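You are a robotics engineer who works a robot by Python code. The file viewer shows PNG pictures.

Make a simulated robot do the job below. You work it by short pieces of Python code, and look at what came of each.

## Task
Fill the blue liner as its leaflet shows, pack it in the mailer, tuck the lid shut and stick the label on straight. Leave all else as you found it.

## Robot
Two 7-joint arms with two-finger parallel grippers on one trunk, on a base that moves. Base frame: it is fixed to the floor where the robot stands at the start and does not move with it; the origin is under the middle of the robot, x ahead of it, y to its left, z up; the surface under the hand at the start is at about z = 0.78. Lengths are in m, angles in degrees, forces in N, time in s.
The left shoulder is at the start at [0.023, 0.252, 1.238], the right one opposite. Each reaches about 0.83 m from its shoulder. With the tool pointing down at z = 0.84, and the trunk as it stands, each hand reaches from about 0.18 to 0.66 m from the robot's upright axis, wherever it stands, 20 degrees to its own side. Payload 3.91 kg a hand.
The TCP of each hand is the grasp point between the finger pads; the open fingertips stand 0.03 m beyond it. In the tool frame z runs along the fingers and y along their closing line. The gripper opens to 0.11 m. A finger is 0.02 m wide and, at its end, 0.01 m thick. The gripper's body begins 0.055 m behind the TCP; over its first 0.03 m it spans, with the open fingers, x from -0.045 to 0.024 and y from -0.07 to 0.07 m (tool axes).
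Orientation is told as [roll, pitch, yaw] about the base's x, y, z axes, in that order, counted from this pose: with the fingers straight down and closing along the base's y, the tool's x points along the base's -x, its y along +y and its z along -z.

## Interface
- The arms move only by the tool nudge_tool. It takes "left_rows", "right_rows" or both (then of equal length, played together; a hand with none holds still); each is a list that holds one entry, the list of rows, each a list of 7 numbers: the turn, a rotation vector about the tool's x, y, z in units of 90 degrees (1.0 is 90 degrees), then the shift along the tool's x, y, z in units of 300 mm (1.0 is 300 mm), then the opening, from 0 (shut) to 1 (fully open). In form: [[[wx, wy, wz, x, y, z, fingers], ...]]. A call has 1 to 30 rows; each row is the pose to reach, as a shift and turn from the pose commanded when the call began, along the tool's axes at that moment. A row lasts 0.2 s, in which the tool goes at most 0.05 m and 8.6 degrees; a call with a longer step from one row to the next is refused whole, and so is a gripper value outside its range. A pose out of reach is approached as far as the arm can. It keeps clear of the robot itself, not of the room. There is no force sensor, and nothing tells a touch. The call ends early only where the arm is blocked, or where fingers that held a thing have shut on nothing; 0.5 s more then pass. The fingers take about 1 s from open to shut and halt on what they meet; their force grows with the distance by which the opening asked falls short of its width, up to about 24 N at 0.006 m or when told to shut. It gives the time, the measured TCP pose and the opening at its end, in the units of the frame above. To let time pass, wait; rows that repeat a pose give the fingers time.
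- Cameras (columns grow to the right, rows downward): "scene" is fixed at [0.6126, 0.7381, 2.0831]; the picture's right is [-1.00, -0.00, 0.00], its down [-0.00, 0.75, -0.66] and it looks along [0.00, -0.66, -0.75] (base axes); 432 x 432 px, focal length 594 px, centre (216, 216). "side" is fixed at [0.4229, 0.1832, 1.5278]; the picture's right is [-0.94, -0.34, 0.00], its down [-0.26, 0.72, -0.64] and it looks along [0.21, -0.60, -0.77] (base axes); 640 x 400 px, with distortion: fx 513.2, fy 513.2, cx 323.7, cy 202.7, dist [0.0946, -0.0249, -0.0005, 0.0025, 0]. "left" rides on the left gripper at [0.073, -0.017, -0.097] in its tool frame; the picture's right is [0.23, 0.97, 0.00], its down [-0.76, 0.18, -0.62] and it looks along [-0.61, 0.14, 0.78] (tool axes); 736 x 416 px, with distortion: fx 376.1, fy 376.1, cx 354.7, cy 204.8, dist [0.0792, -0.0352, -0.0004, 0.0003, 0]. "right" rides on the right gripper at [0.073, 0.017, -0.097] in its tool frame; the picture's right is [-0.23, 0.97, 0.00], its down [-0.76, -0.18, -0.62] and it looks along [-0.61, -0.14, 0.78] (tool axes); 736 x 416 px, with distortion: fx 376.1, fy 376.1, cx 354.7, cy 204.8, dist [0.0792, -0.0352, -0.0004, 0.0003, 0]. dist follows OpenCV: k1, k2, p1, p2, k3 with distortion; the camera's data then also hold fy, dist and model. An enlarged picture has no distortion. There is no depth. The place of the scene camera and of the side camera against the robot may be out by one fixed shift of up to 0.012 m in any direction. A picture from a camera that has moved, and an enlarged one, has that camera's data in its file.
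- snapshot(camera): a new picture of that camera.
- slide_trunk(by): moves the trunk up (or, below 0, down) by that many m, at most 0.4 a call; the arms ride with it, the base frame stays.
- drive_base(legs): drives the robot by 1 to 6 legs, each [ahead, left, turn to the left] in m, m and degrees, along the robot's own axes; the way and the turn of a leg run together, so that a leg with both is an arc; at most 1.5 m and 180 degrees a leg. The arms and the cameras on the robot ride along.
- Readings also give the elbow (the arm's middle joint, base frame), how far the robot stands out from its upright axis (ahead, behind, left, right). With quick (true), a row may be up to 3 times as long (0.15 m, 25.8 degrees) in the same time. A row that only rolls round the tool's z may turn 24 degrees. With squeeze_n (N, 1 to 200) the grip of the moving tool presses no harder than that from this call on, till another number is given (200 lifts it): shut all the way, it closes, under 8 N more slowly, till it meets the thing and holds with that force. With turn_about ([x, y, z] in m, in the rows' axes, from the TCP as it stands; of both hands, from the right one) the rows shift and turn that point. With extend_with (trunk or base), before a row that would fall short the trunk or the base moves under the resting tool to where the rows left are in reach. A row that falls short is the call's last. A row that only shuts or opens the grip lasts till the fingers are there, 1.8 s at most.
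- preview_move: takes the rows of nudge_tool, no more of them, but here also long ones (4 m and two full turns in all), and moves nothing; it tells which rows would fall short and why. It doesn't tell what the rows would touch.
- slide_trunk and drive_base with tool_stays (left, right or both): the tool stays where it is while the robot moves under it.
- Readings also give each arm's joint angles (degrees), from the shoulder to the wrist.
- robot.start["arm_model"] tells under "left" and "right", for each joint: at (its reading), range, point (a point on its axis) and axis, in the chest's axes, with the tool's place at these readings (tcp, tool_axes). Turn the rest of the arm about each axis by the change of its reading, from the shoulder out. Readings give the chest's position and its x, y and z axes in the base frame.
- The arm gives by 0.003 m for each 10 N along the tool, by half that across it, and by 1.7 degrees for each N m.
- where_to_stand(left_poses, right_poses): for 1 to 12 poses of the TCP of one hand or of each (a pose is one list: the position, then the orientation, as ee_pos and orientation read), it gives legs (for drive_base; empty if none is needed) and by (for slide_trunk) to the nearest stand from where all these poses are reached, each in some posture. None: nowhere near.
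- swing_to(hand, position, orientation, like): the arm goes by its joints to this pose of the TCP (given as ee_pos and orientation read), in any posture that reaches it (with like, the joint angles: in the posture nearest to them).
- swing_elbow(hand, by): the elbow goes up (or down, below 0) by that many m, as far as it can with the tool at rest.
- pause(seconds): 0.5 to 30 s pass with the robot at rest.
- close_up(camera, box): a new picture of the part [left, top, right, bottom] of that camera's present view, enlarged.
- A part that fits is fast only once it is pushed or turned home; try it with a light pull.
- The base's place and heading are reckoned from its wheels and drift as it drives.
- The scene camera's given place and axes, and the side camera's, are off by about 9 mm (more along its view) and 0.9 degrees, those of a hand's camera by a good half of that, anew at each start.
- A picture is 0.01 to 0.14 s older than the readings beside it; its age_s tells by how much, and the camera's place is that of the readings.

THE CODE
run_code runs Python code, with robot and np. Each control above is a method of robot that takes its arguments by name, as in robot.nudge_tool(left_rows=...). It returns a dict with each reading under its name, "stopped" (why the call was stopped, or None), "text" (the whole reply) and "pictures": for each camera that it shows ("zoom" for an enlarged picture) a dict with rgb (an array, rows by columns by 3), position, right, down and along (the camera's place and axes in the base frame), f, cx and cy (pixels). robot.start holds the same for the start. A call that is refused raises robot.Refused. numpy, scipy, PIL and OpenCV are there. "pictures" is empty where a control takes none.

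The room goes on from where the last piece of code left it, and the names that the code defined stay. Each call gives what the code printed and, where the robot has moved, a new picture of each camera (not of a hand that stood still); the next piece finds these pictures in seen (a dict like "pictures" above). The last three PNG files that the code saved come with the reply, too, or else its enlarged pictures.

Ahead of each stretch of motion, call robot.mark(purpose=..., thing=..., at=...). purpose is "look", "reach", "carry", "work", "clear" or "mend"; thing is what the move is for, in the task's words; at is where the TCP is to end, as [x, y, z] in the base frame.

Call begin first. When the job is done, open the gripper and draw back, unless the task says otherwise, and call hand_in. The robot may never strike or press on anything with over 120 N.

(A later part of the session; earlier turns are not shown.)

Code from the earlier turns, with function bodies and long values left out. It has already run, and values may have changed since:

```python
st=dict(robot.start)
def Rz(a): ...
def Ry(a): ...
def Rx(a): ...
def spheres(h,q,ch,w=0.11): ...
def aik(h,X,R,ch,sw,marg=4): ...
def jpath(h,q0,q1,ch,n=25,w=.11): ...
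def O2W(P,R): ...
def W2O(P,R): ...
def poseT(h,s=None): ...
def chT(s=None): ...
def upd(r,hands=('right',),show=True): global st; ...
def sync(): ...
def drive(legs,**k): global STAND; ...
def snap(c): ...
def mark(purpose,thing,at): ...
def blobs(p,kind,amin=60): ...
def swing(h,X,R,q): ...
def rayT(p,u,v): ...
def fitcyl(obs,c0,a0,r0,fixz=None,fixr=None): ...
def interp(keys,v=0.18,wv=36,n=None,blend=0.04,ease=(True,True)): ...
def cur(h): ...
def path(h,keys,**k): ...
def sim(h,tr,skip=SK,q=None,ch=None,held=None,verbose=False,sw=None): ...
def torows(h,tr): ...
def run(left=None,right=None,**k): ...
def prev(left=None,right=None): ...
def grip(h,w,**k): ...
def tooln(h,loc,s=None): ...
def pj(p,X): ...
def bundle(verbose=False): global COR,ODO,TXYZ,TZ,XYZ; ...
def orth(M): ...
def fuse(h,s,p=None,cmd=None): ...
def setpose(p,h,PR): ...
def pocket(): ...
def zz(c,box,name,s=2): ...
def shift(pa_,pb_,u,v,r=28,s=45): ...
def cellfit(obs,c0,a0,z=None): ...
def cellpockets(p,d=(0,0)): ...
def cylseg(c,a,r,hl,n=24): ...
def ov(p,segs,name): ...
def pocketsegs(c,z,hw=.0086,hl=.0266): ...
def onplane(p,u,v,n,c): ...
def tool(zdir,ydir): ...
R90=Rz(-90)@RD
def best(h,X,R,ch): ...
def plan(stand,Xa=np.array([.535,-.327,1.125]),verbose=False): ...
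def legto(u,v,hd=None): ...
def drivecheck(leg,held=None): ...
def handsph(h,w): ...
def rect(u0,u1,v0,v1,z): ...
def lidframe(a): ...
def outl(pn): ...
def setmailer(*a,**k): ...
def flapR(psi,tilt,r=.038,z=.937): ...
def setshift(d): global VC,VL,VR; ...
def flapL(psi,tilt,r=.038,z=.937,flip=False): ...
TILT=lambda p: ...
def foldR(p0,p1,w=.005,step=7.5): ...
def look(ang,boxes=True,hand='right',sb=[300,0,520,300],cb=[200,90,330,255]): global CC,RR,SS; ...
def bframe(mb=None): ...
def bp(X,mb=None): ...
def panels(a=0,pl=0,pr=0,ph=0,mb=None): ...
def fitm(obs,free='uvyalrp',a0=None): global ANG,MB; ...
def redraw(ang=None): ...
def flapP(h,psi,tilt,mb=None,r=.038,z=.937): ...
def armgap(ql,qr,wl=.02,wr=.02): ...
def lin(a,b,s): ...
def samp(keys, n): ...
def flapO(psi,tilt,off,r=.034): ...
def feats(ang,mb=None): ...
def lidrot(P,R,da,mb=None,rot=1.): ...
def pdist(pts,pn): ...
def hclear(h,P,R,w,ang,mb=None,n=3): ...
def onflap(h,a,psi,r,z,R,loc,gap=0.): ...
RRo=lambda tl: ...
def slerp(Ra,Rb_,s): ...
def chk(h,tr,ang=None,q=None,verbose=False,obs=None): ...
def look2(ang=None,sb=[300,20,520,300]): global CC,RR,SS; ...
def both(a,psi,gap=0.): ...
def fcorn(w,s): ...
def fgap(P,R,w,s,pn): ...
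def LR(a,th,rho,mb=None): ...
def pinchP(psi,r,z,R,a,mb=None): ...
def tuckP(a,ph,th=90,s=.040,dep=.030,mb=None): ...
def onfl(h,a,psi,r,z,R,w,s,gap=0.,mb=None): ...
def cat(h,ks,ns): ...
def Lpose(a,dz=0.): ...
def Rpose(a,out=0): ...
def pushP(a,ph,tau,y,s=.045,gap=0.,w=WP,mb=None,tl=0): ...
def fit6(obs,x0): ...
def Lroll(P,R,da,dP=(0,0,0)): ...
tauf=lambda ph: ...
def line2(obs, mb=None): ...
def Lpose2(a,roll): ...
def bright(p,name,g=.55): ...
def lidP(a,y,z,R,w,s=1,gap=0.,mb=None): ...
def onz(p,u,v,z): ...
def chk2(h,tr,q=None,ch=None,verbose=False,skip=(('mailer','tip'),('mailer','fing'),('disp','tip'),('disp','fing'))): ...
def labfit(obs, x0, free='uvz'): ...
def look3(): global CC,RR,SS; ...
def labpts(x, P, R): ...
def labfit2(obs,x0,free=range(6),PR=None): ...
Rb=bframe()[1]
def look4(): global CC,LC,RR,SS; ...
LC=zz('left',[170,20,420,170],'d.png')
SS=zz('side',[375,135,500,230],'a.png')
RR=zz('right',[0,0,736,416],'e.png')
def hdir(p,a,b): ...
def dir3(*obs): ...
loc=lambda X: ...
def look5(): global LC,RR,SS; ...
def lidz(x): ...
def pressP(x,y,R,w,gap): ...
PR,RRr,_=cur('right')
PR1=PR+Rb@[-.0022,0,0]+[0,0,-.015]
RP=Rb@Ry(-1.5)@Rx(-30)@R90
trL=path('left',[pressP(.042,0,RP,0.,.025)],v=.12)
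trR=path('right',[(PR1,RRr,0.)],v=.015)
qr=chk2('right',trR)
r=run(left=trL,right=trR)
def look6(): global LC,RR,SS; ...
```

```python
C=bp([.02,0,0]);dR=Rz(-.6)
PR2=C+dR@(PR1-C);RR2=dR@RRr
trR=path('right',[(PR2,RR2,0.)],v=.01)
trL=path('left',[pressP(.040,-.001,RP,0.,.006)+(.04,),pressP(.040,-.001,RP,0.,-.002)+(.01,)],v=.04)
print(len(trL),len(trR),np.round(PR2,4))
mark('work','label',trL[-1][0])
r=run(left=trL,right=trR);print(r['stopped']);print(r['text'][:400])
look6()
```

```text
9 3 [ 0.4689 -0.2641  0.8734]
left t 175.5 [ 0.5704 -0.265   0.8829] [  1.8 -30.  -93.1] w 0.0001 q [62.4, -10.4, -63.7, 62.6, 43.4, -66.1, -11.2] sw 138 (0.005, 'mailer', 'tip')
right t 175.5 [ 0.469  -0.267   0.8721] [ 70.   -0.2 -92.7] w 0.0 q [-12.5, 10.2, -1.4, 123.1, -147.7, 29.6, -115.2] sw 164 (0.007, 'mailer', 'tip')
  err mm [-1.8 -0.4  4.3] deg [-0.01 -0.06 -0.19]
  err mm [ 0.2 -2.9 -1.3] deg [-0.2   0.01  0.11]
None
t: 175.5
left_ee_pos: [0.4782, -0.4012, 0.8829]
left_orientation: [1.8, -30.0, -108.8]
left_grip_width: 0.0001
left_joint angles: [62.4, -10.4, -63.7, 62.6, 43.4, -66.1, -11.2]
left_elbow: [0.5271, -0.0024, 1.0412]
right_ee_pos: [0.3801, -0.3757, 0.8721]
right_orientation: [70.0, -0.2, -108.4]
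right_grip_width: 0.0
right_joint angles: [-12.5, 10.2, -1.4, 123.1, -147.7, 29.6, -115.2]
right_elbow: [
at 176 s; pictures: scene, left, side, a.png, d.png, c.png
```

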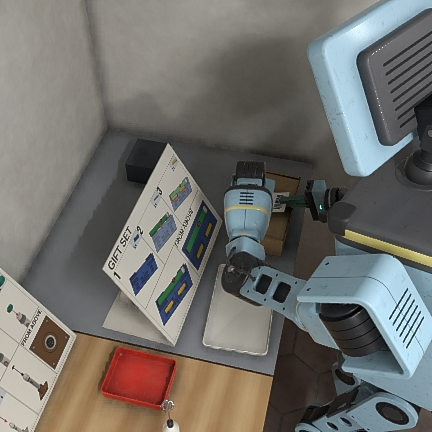

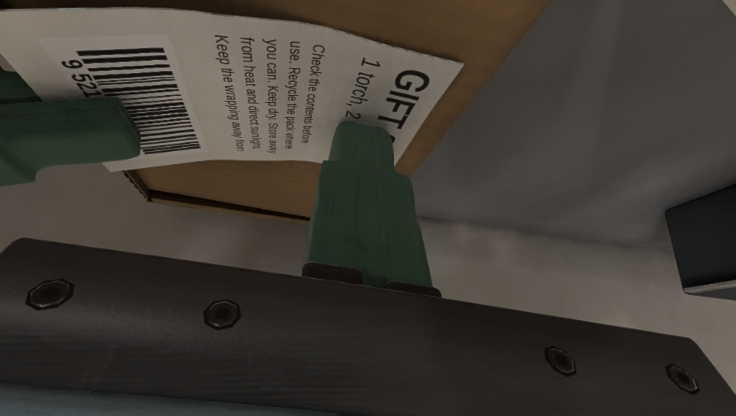

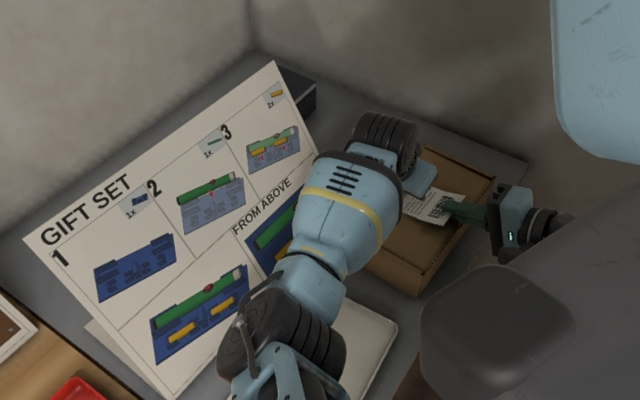

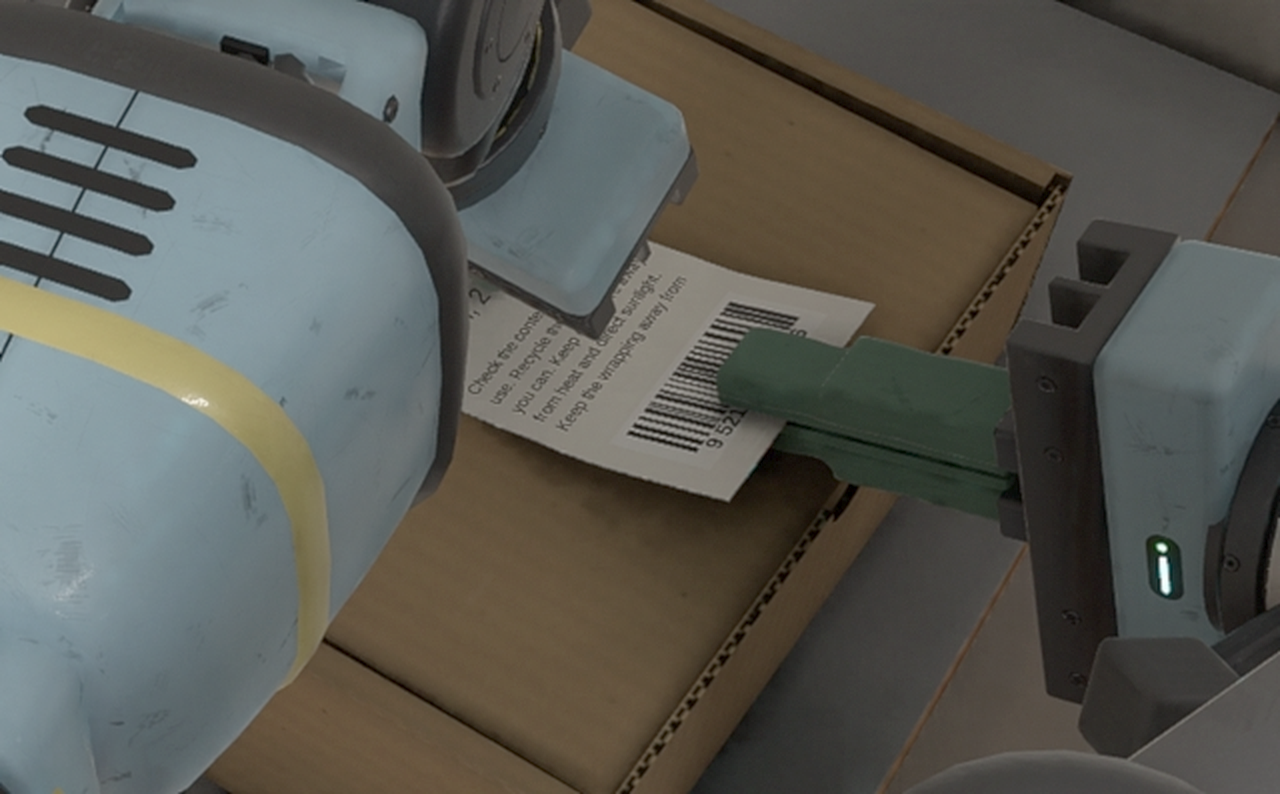

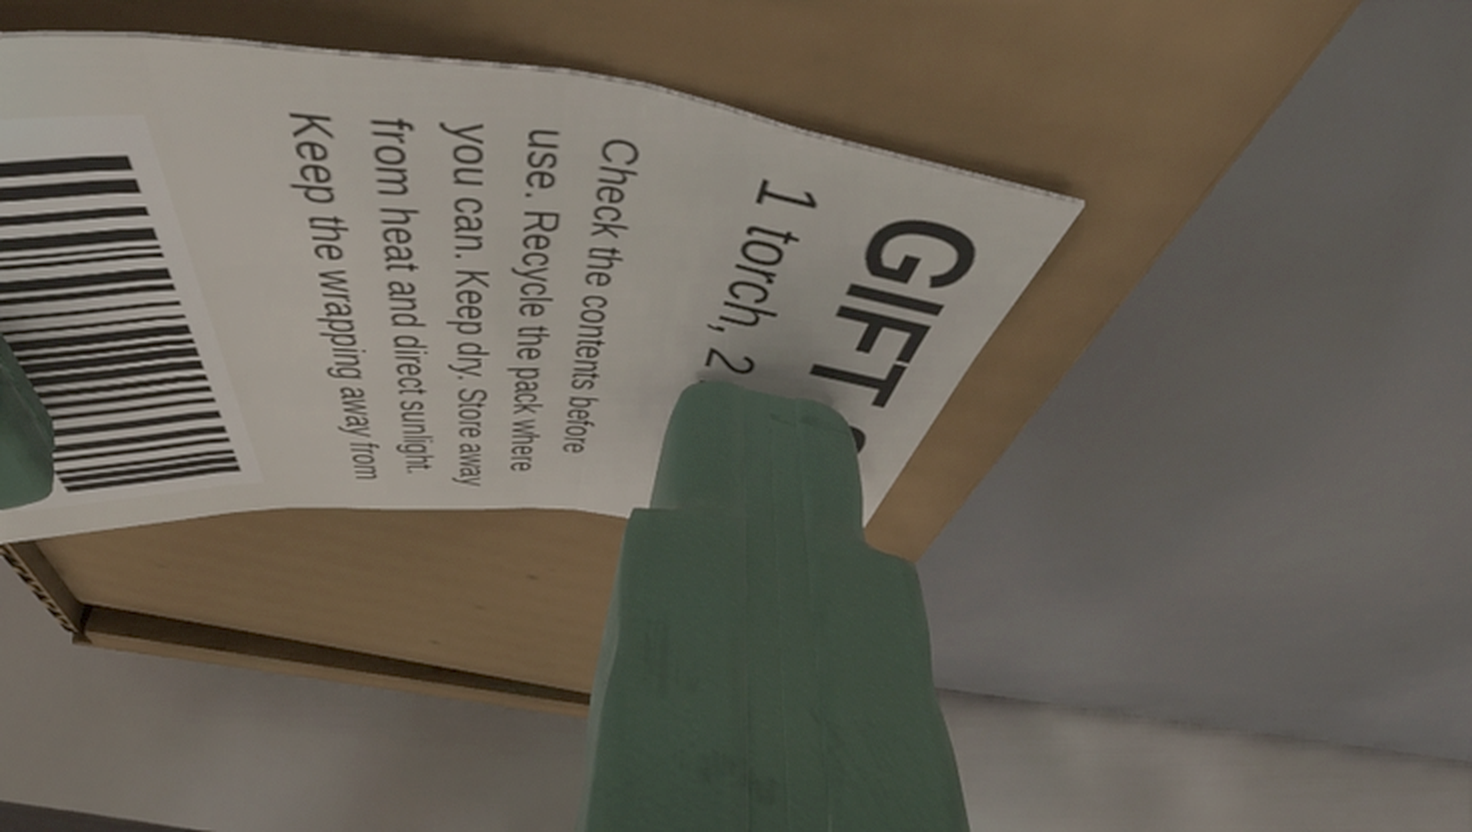

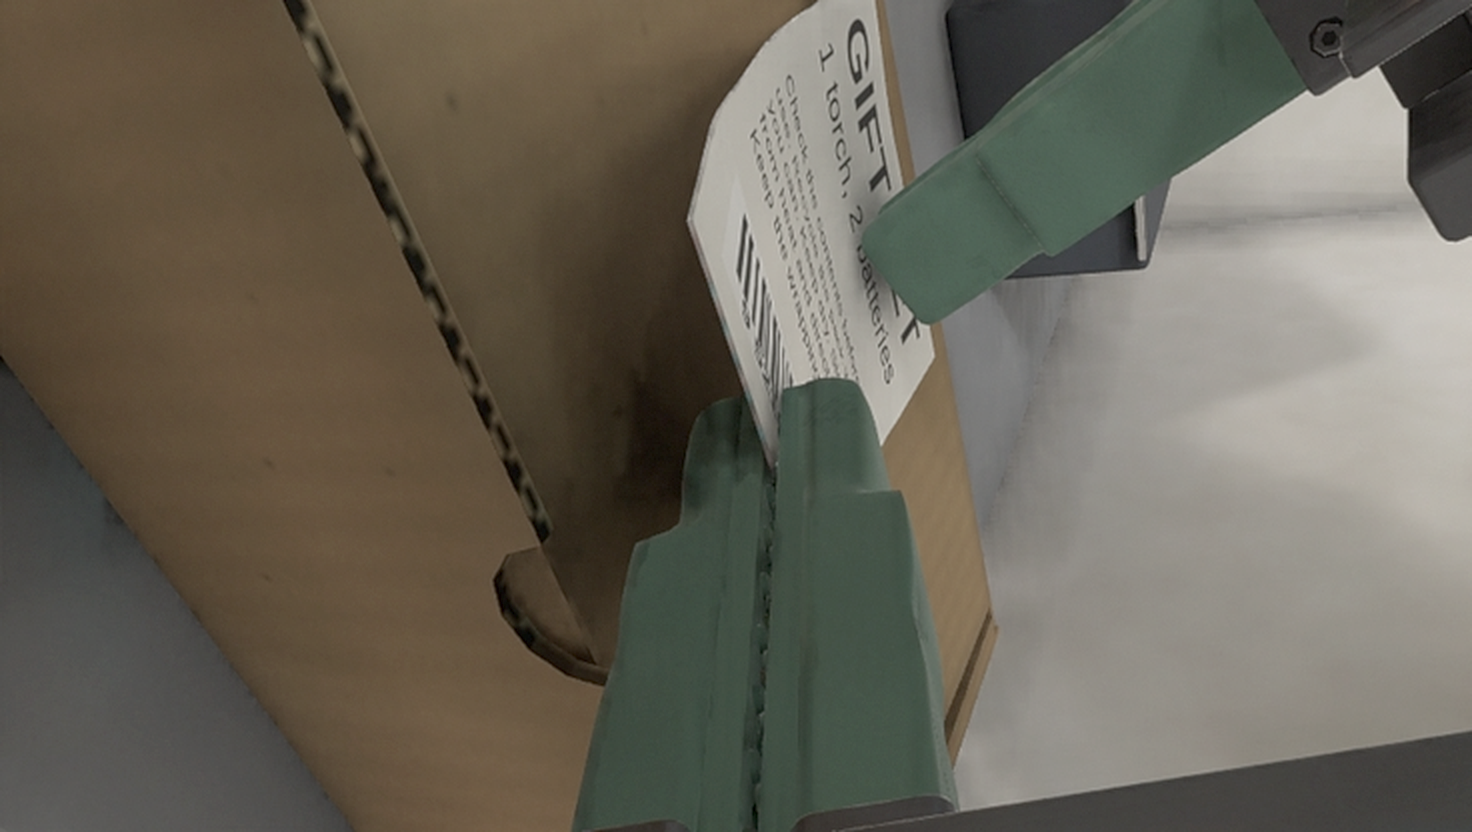

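```python
print('label far edge',hdir(LC,(1084,204),(866,524)),'hinge edge',hdir(LC,(1361,0),(917,561)))
for a in[(1084,204),(866,524),(1361,0),(917,561)]: print(loc(onz(LC,*a,.851)))
print('R label',hdir(RR,(871,0),(935,358)),'hinge',hdir(RR,(887,0),(992,605)))
print('side: near edge',hdir(SS,(875,303),(730,501)),'front rim',hdir(SS,(1066,177),(631,792)))
P,R,_=cur('right')
wo=.008
P1=P+R[:,1]*(wo/2-.0012)
P2=P1-R[:,2]*.03+[0,0,-.006]
P3=P2+Rb@[-.03,-.03,0]+[0,0,.02]
trR=[(P1,R,wo)]*3+interp([(P1,R,wo),(P2,R,wo,.04),(P3,R,.02,.08)],v=.06)
qr=chk2('right',trR,verbose=True)
prev(right=trR)
```

```text
label far edge -2.96 hinge edge -2.36
[0.0585 0.0352 0.851 ]
[ 0.0575 -0.0272  0.851 ]
[0.0679 0.0587 0.851 ]
[ 0.0673 -0.0352  0.851 ]
R label -3.45 hinge -3.0
side: near edge -1.87 front rim -1.88
0 [ 0.47  -0.264  0.876] [ -13.    9.   -1.  124. -148.   30. -115.] 165 (0.041, 'mailer', 'carr') 0
1 [ 0.47  -0.264  0.876] [ -13.    9.   -1.  124. -148.   30. -115.] 165 (0.041, 'mailer', 'carr') 0
2 [ 0.47  -0.264  0.876] [ -13.    9.   -1.  124. -148.   30. -115.] 165 (0.041, 'mailer', 'carr') 0
3 [ 0.469 -0.264  0.876] [ -13.   10.   -1.  124. -148.   30. -115.] 165 (0.042, 'mailer', 'carr') 0
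4 [ 0.463 -0.264  0.877] [ -14.   10.   -1.  125. -148.   30. -115.] 164 (0.047, 'mailer', 'carr') 0
5 [ 0.455 -0.263  0.878] [ -15.   10.   -1.  126. -147.   29. -115.] 163 (0.054, 'mailer', 'carr') 0
6 [ 0.448 -0.263  0.879] [ -17.   11.   -0.  126. -147.   29. -115.] 161 (0.061, 'mailer', 'carr') 0
7 [ 0.44  -0.265  0.882] [ -18.   12.    0.  127. -146.   29. -115.] 159 (0.068, 'mailer', 'carr') 0
8 [ 0.43  -0.274  0.888] [ -19.   14.    2.  129. -144.   28. -114.] 154 (0.08, 'mailer', 'carr') 0
9 [ 0.42  -0.283  0.894] [ -21.   16.    3.  130. -142.   28. -114.] 149 (0.087, 'table', 'tip') 0
10 [ 0.412 -0.29   0.899] [ -22.   18.    5.  131. -141.   28. -113.] 145 (0.091, 'table', 'tip') 0
11 [ 0.411 -0.292  0.9  ] [ -23.   18.    5.  131. -140.   28. -113.] 144 (0.091, 'table', 'tip') 0
right 12 rows; room (0.041, 'mailer', 'carr') 0 q [ -23.   18.    5.  131. -140.   28. -113.] sw 144
every row is in reach
at 176 s; pictures: scene, side
```

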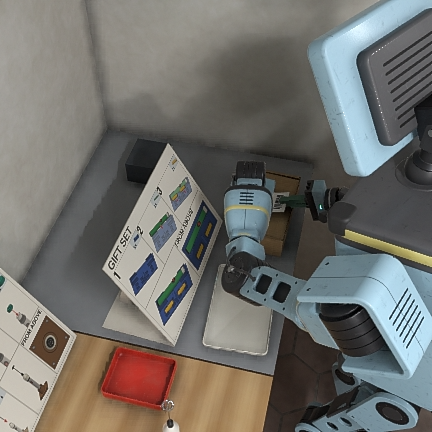

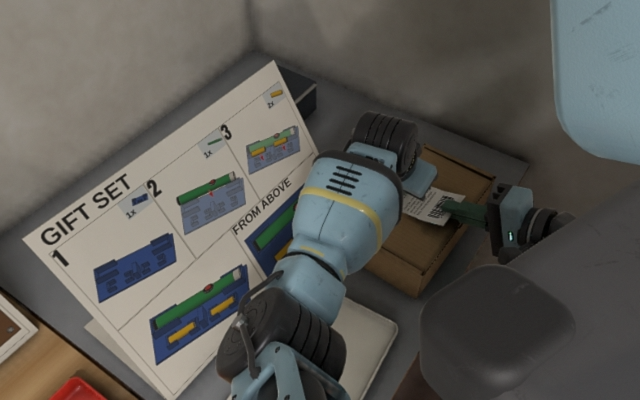

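```python
trR=[(P1,R,wo)]*2+interp([(P1,R,wo),(P2,R,wo,.04),(P3,R,.03,.08)],v=.06)
mark('clear','label',P3)
r=run(right=trR);print(r['stopped'])
look6()
```

```text
right t 178.0 [ 0.4104 -0.2941  0.9007] [ 70.   -0.3 -92.8] w 0.0286 q [-22.3, 18.8, 5.4, 131.3, -139.9, 27.6, -113.2] sw 143 (0.038, 'mailer', 'tip')
  err mm [-0.3 -2.4  0.4] deg [-0.3   0.01  0.01]
None
at 178 s; pictures: scene, right, side, a.png, d.png, c.png
```

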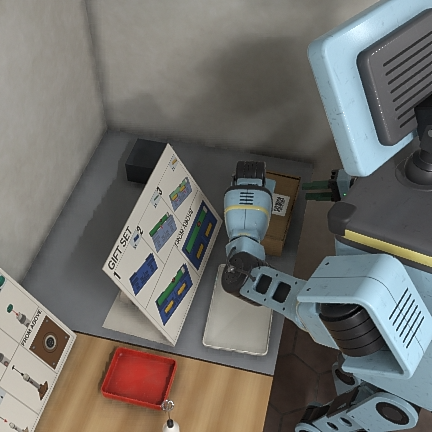

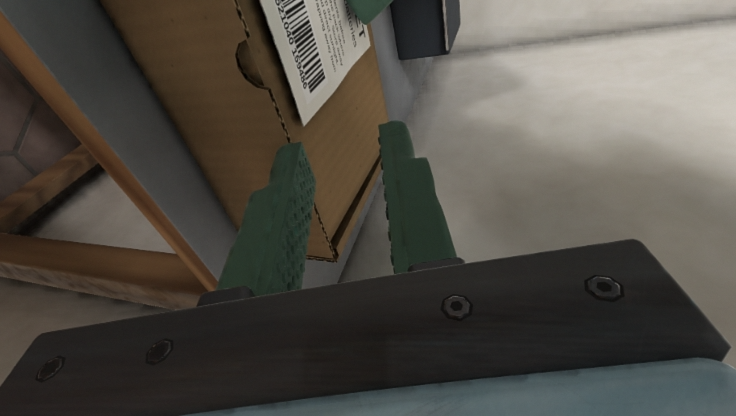

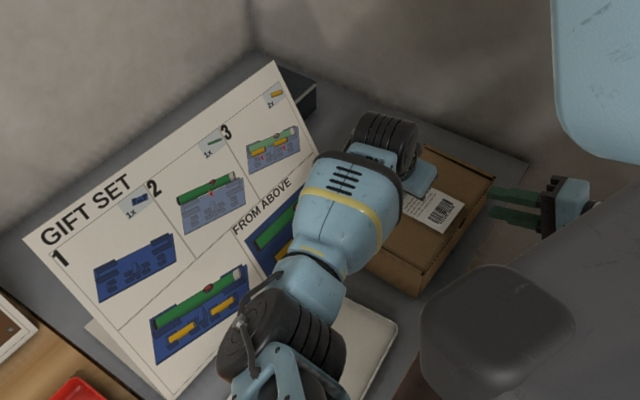

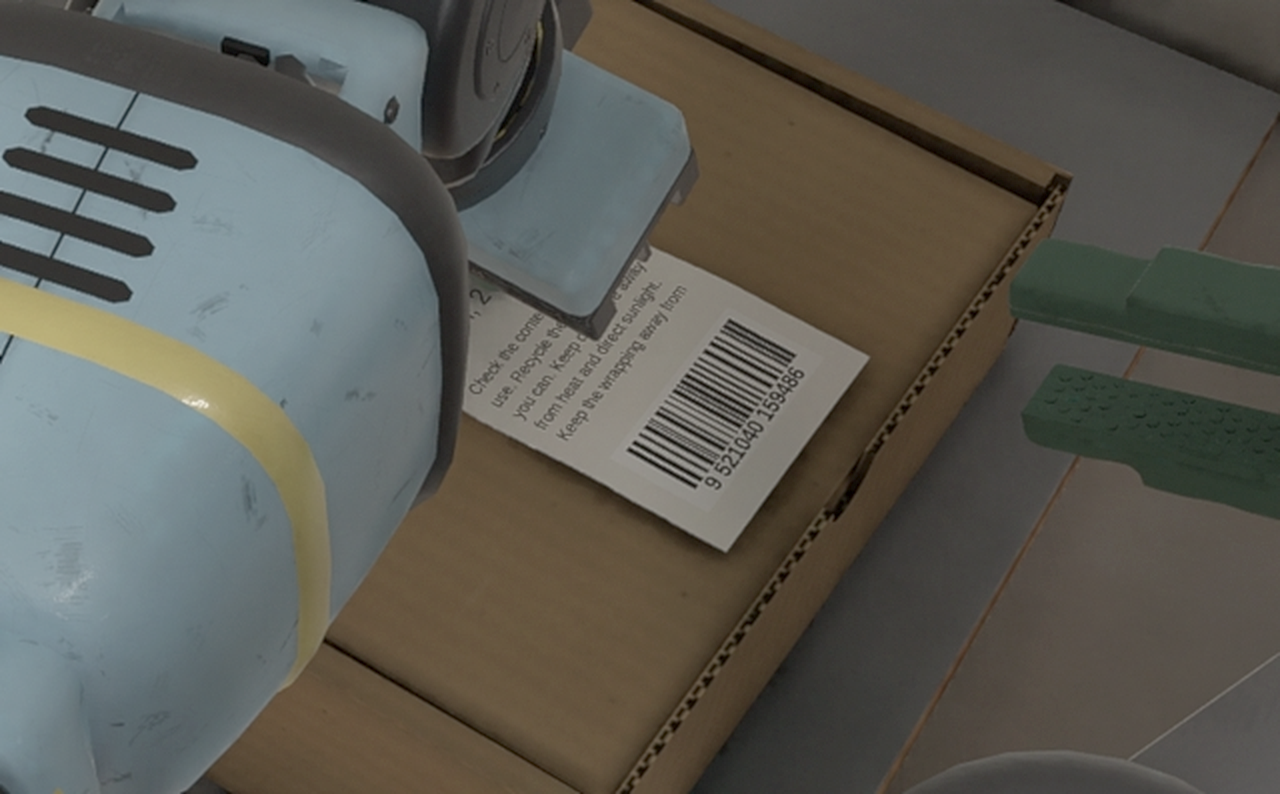

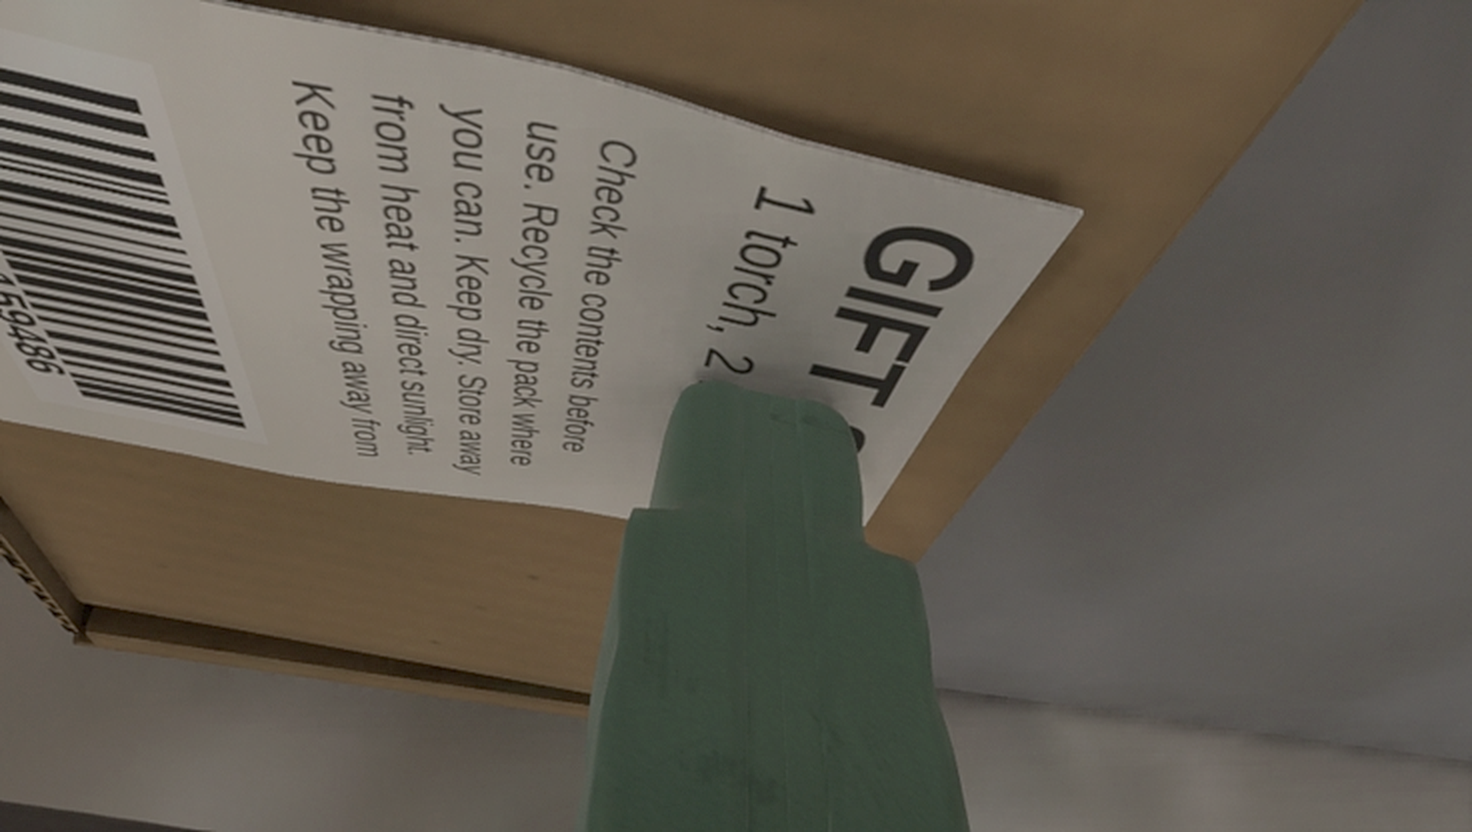

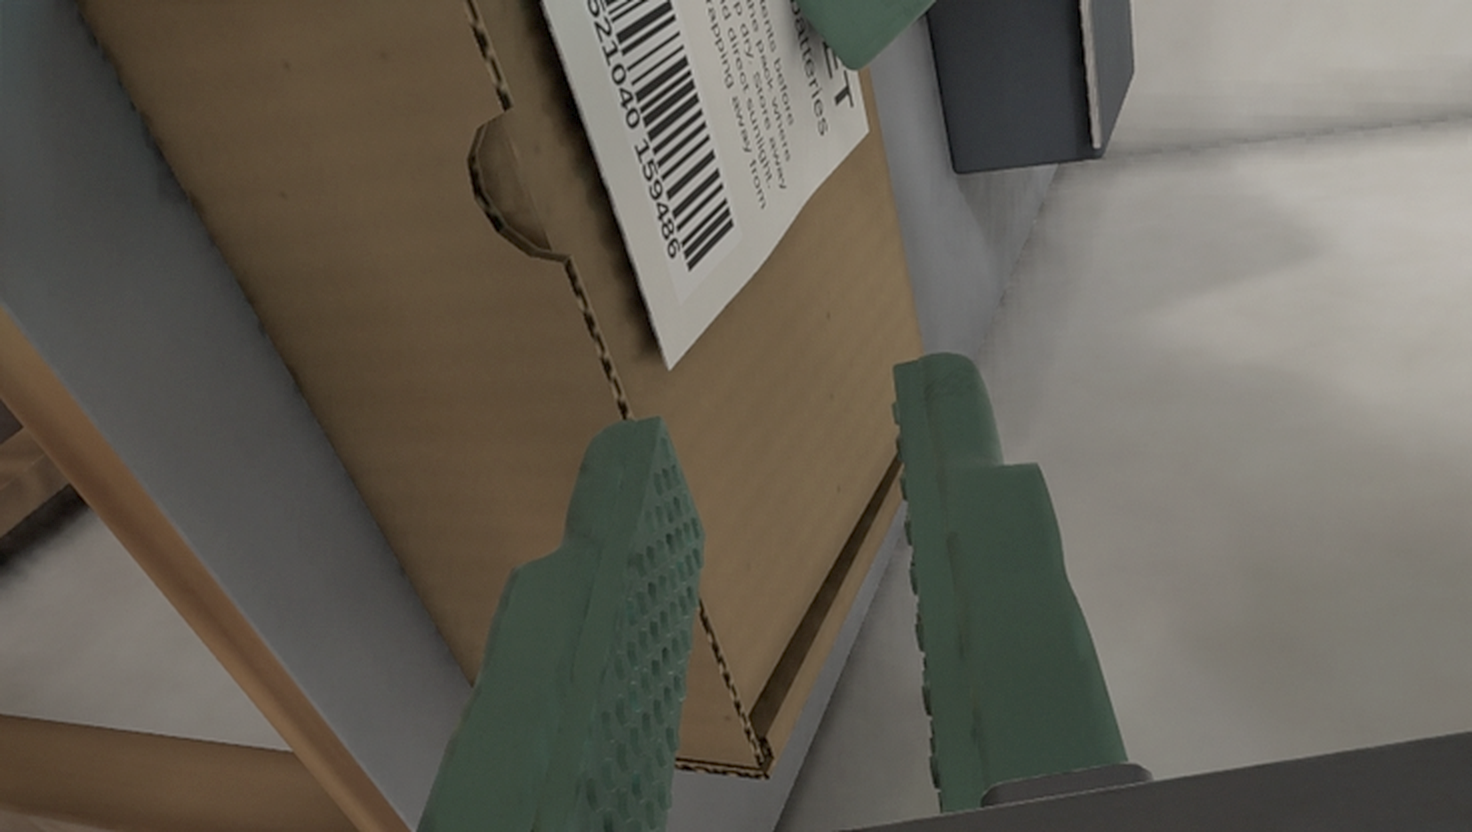

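```python
A=zz('left',[330,20,510,180],'a.png');bright(A,'a.png',.6)
Bp=zz('left',[0,0,400,200],'b.png');bright(Bp,'b.png',.6)
Cc=zz('right',[230,0,400,140],'c.png');bright(Cc,'c.png',.6)
print(np.round(poseT('left')[0]-cur('left')[0],4))
```

```text
[-0.002  -0.0005  0.0042]
at 178 s; pictures: a.png, b.png, c.png
```

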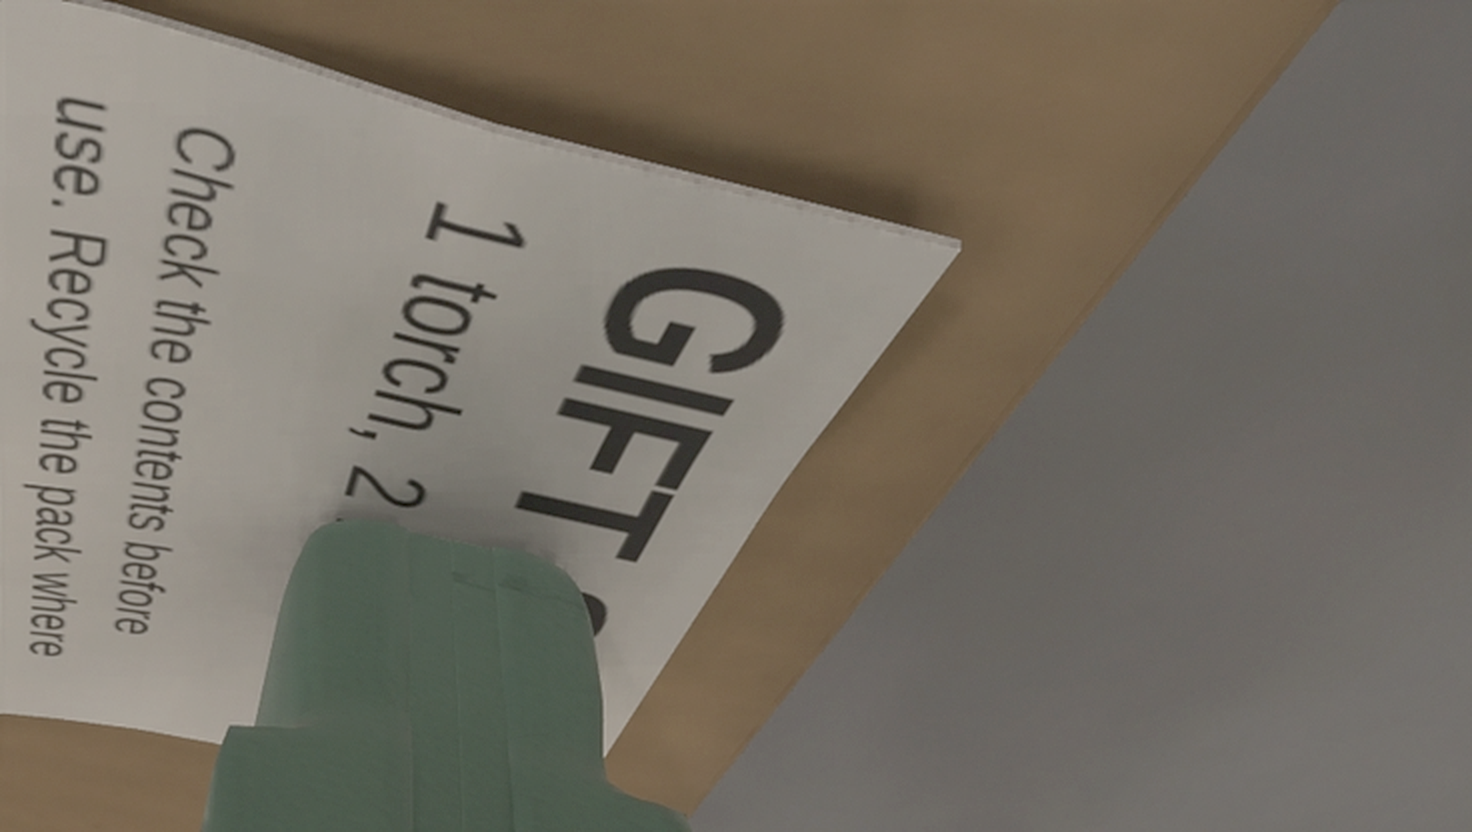

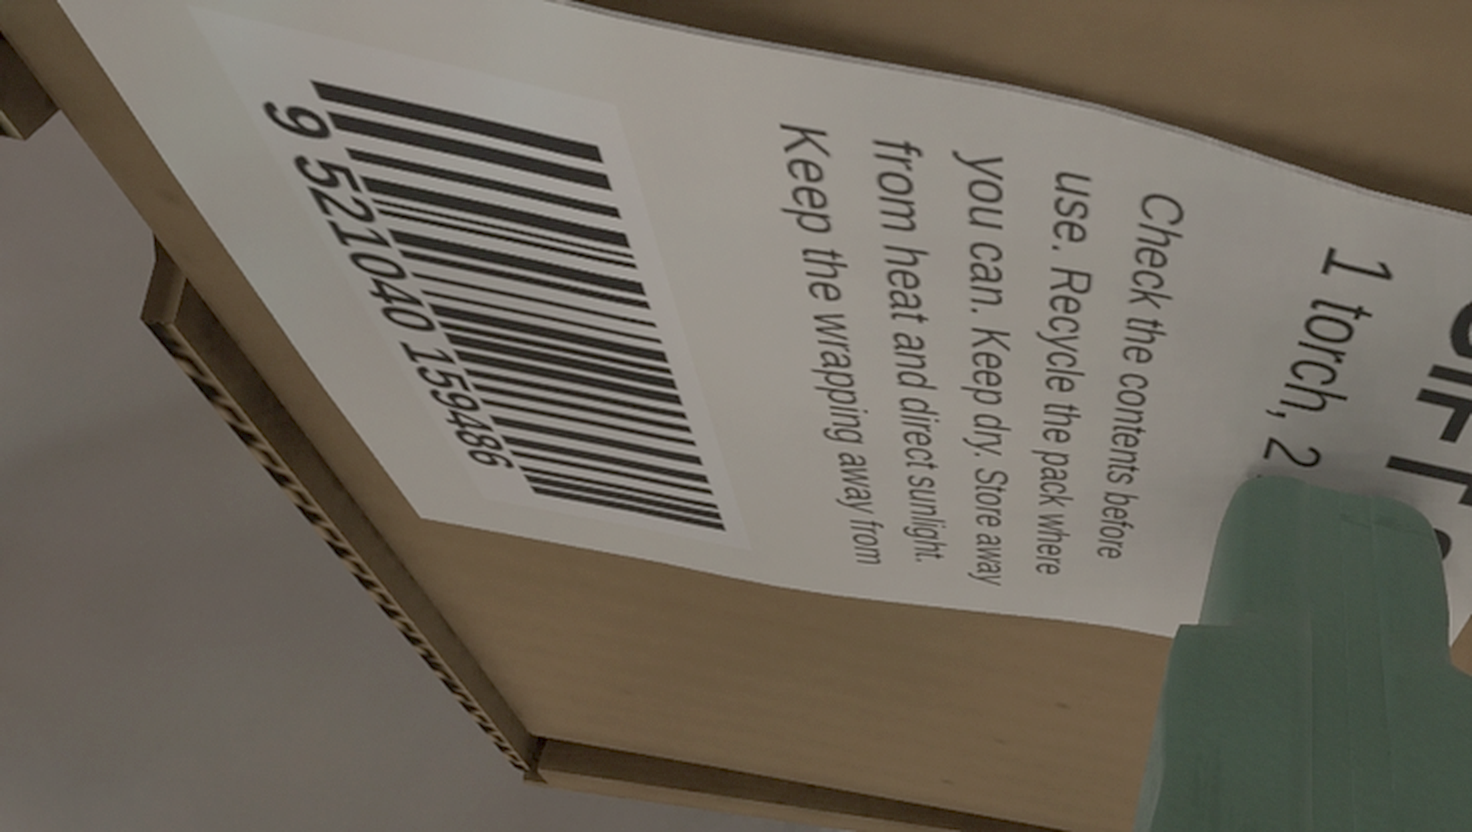

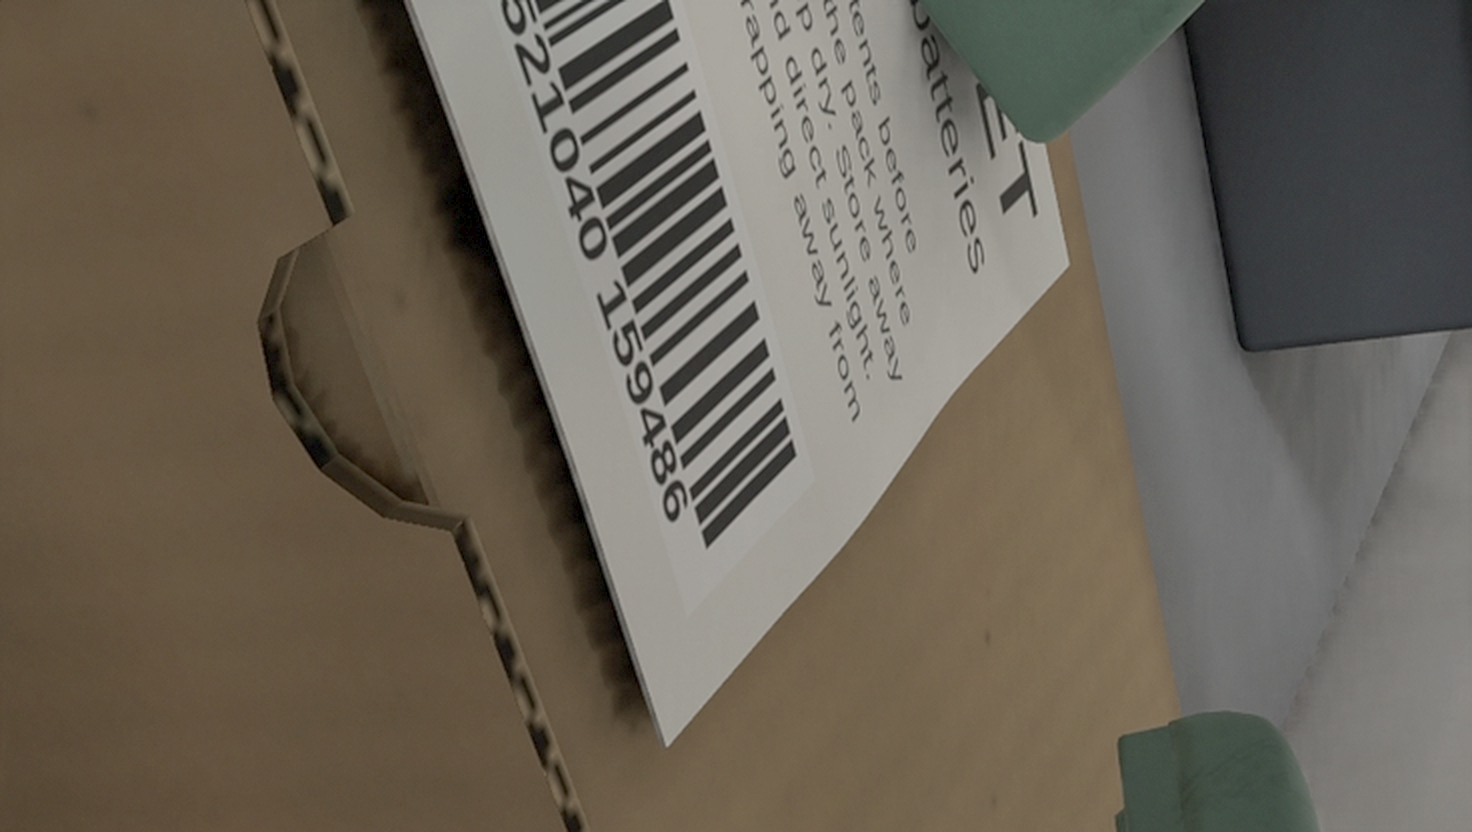

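```python
def dab(a,b,g0,g1,dw=2):
    a=np.array(a);b=np.array(b)
    seq=[(a,.006),(a+(b-a)*.25,.011),(a+(b-a)*.8,.011),(b,.007),(b,.003),(b,g1)]+[(b,g1)]*dw
    return [pressP(p[0],p[1],RP,0.,g) for p,g in seq]
Y0=-.002
trL=dab((.040,-.001),(.040,Y0+.020),-.002,-.0005,0)
ql=chk2('left',trL)
mark('work','label',trL[-1][0])
r=run(left=trL);print(r['stopped'])
A=zz('left',[130,0,560,240],'a.png');bright(A,'a.png',.6)
Cc=zz('right',[230,0,400,140],'c.png');bright(Cc,'c.png',.6)
```

```text
left 6 rows; room (0.059, 'mailer', 'carr') 5 q [ 61.  -7. -64.  68.  43. -67. -10.] sw 138
left t 179.5 [ 0.5718 -0.2449  0.8815] [  1.7 -30.  -93. ] w 0.0001 q [60.8, -6.8, -63.6, 68.7, 43.0, -68.0, -9.9] sw 138 (0.004, 'mailer', 'tip')
  err mm [-1.1  0.6  1.4] deg [-0.01  0.03 -0.14]
None
at 179 s; pictures: scene, left, side, a.png, c.png
```

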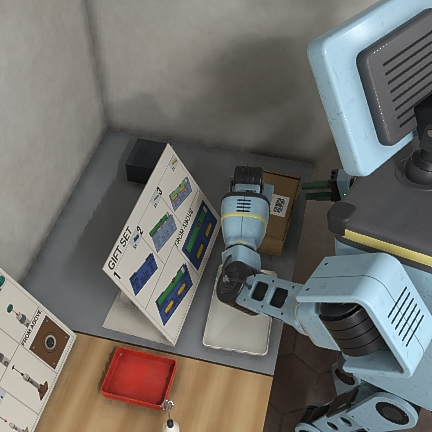

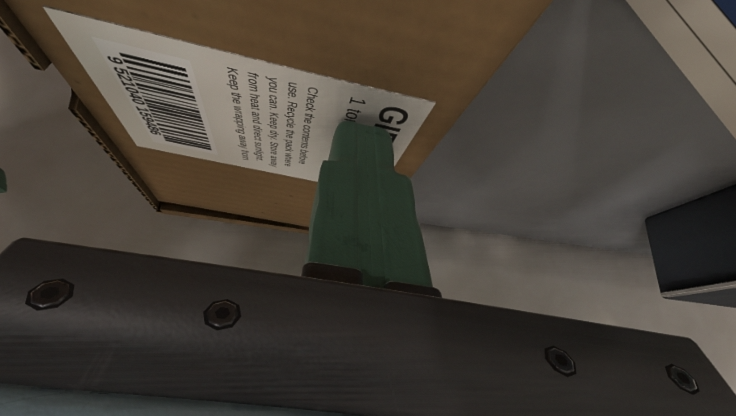

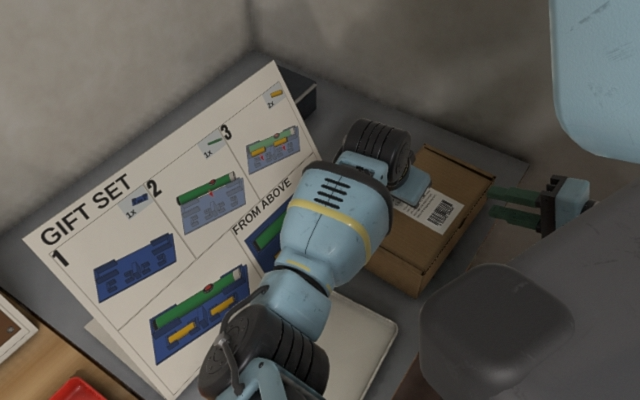

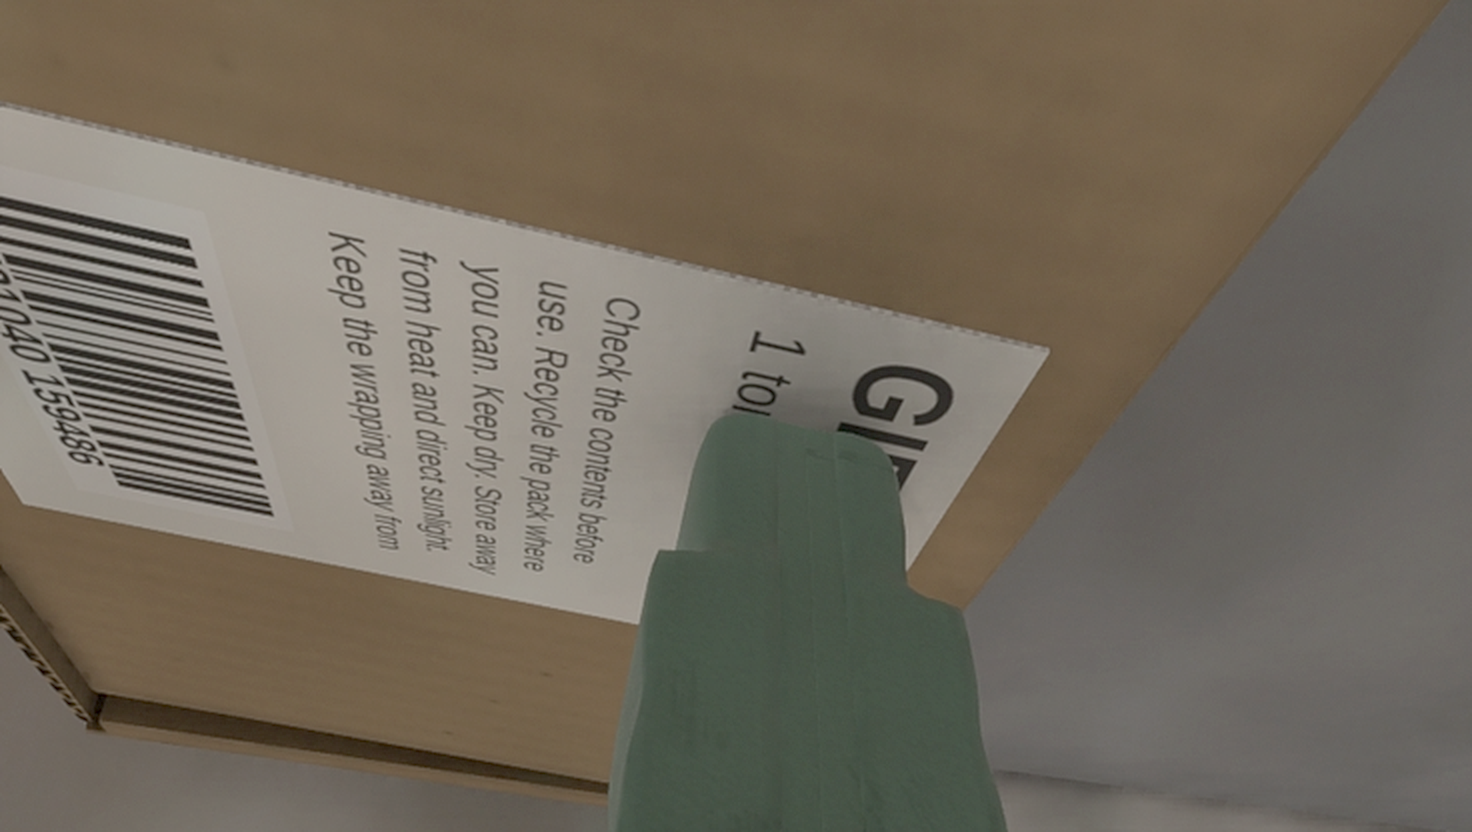

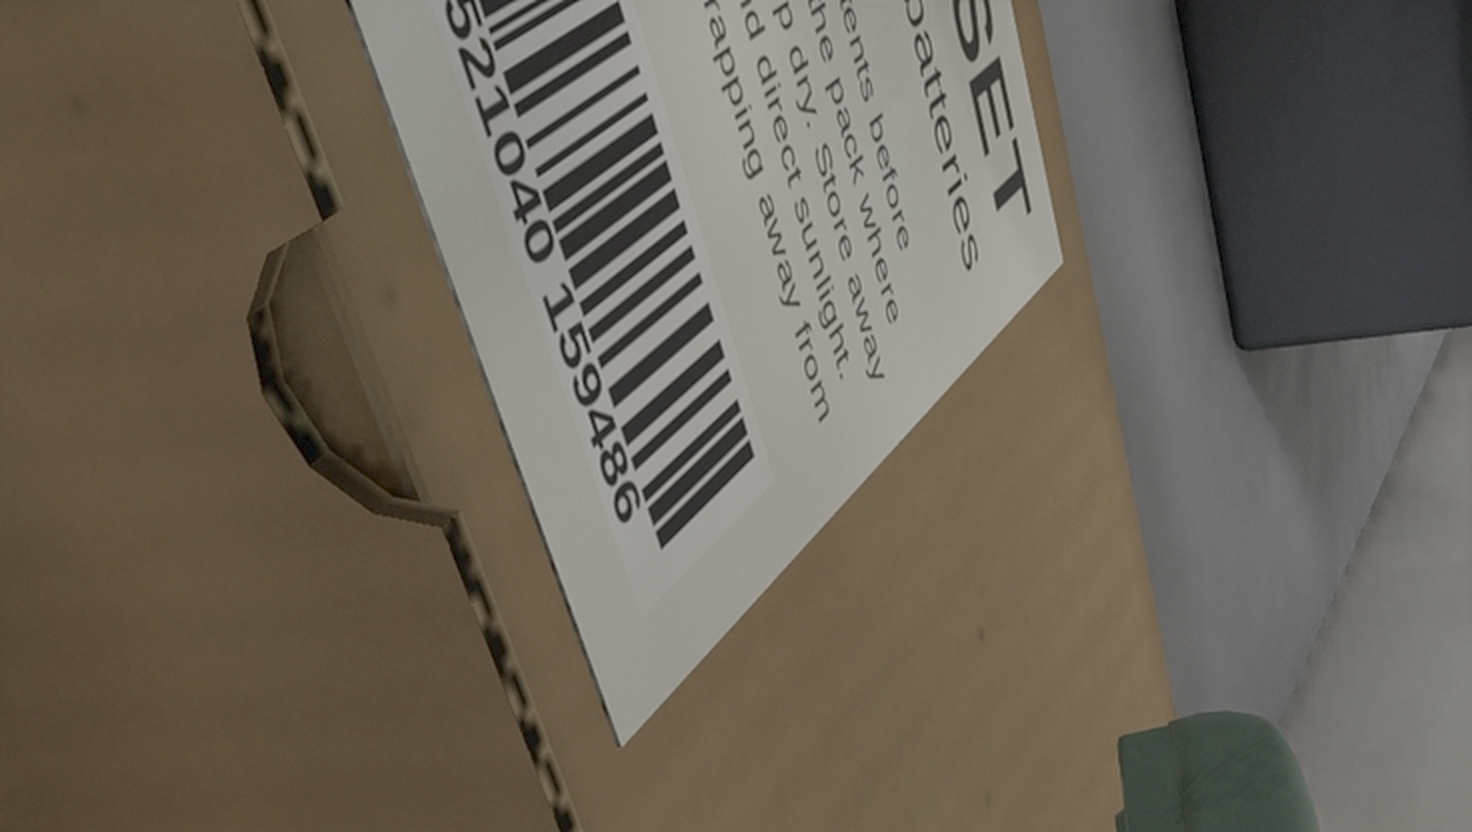

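```python
pts=[(.040,Y0+.020),(.039,Y0-.021),(.001,Y0-.021),(.001,Y0+.020),(-.038,Y0+.020),(-.038,Y0-.021)]
for a,b in zip(pts,pts[1:]):
    trL=dab(a,b,0,-.002,0)
    ql=chk2('left',trL);print(min(armgap(q,st['right_joint angles'],0,.03) for q in ql))
    mark('work','label',trL[-1][0])
    r=run(left=trL)
    if r['stopped']: print(r['stopped']);break
A=zz('left',[130,0,660,260],'a.png');bright(A,'a.png',.6)
Cc=zz('right',[150,0,500,280],'c.png');bright(Cc,'c.png',.6)
```

```text
left 6 rows; room (0.058, 'mailer', 'carr') 5 q [ 64. -15. -63.  55.  43. -63. -13.] sw 139
(np.float64(0.073), 'body', 'tip')
left t 180.9 [ 0.5697 -0.2873  0.8802] [  1.8 -30.1 -93.1] w 0.0001 q [64.0, -15.3, -63.0, 54.6, 43.5, -63.8, -13.4] sw 139 (0.004, 'mailer', 'tip')
  err mm [-0.7 -0.8  1.6] deg [-0.11 -0.05 -0.19]
left 6 rows; room (0.057, 'mailer', 'carr') 5 q [ 61. -14. -66.  62.  40. -66.  -7.] sw 140
(np.float64(0.041), 'body', 'tip')
left t 182.5 [ 0.5297 -0.2846  0.8802] [  1.8 -30.1 -93.1] w 0.0001 q [60.6, -14.5, -65.3, 62.3, 39.4, -66.3, -7.1] sw 140 (0.003, 'mailer', 'tip')
  err mm [-2.8  0.5  2.6] deg [-0.11 -0.05 -0.19]
left 6 rows; room (0.057, 'mailer', 'carr') 5 q [ 57.  -7. -66.  75.  39. -70.  -5.] sw 140
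(np.float64(0.046), 'body', 'tip')
left t 184.0 [ 0.5323 -0.2433  0.88  ] [  1.8 -30.1 -93.1] w 0.0001 q [58.3, -6.5, -66.6, 74.6, 39.8, -69.3, -4.0] sw 138 (0.002, 'mailer', 'tip')
  err mm [-1.6  0.9  2.4] deg [-0.11 -0.05 -0.19]
left 6 rows; room (0.056, 'mailer', 'carr') 5 q [ 56.  -7. -69.  79.  36. -71.   1.] sw 139
(np.float64(0.057), 'body', 'fing')
left t 185.5 [ 0.4935 -0.2428  0.8792] [  1.8 -30.  -93. ] w 0.0001 q [55.6, -7.1, -68.8, 79.7, 35.8, -71.5, 1.1] sw 140 (0.001, 'mailer', 'tip')
  err mm [-1.4  0.1  2.6] deg [-0.01 -0.06 -0.09]
left 6 rows; room (0.056, 'mailer', 'carr') 5 q [ 58. -15. -69.  67.  36. -67.  -1.] sw 140
(np.float64(0.021), 'body', 'fing')
left t 186.9 [ 0.4916 -0.2828  0.8792] [  1.8 -30.  -93. ] w 0.0001 q [58.0, -14.5, -68.3, 67.7, 36.2, -68.1, -1.5] sw 141 (0.001, 'mailer', 'tip')
  err mm [-1.8  1.1  2.6] deg [-0.01 -0.06 -0.09]
at 187 s; pictures: scene, left, side, a.png, c.png
```

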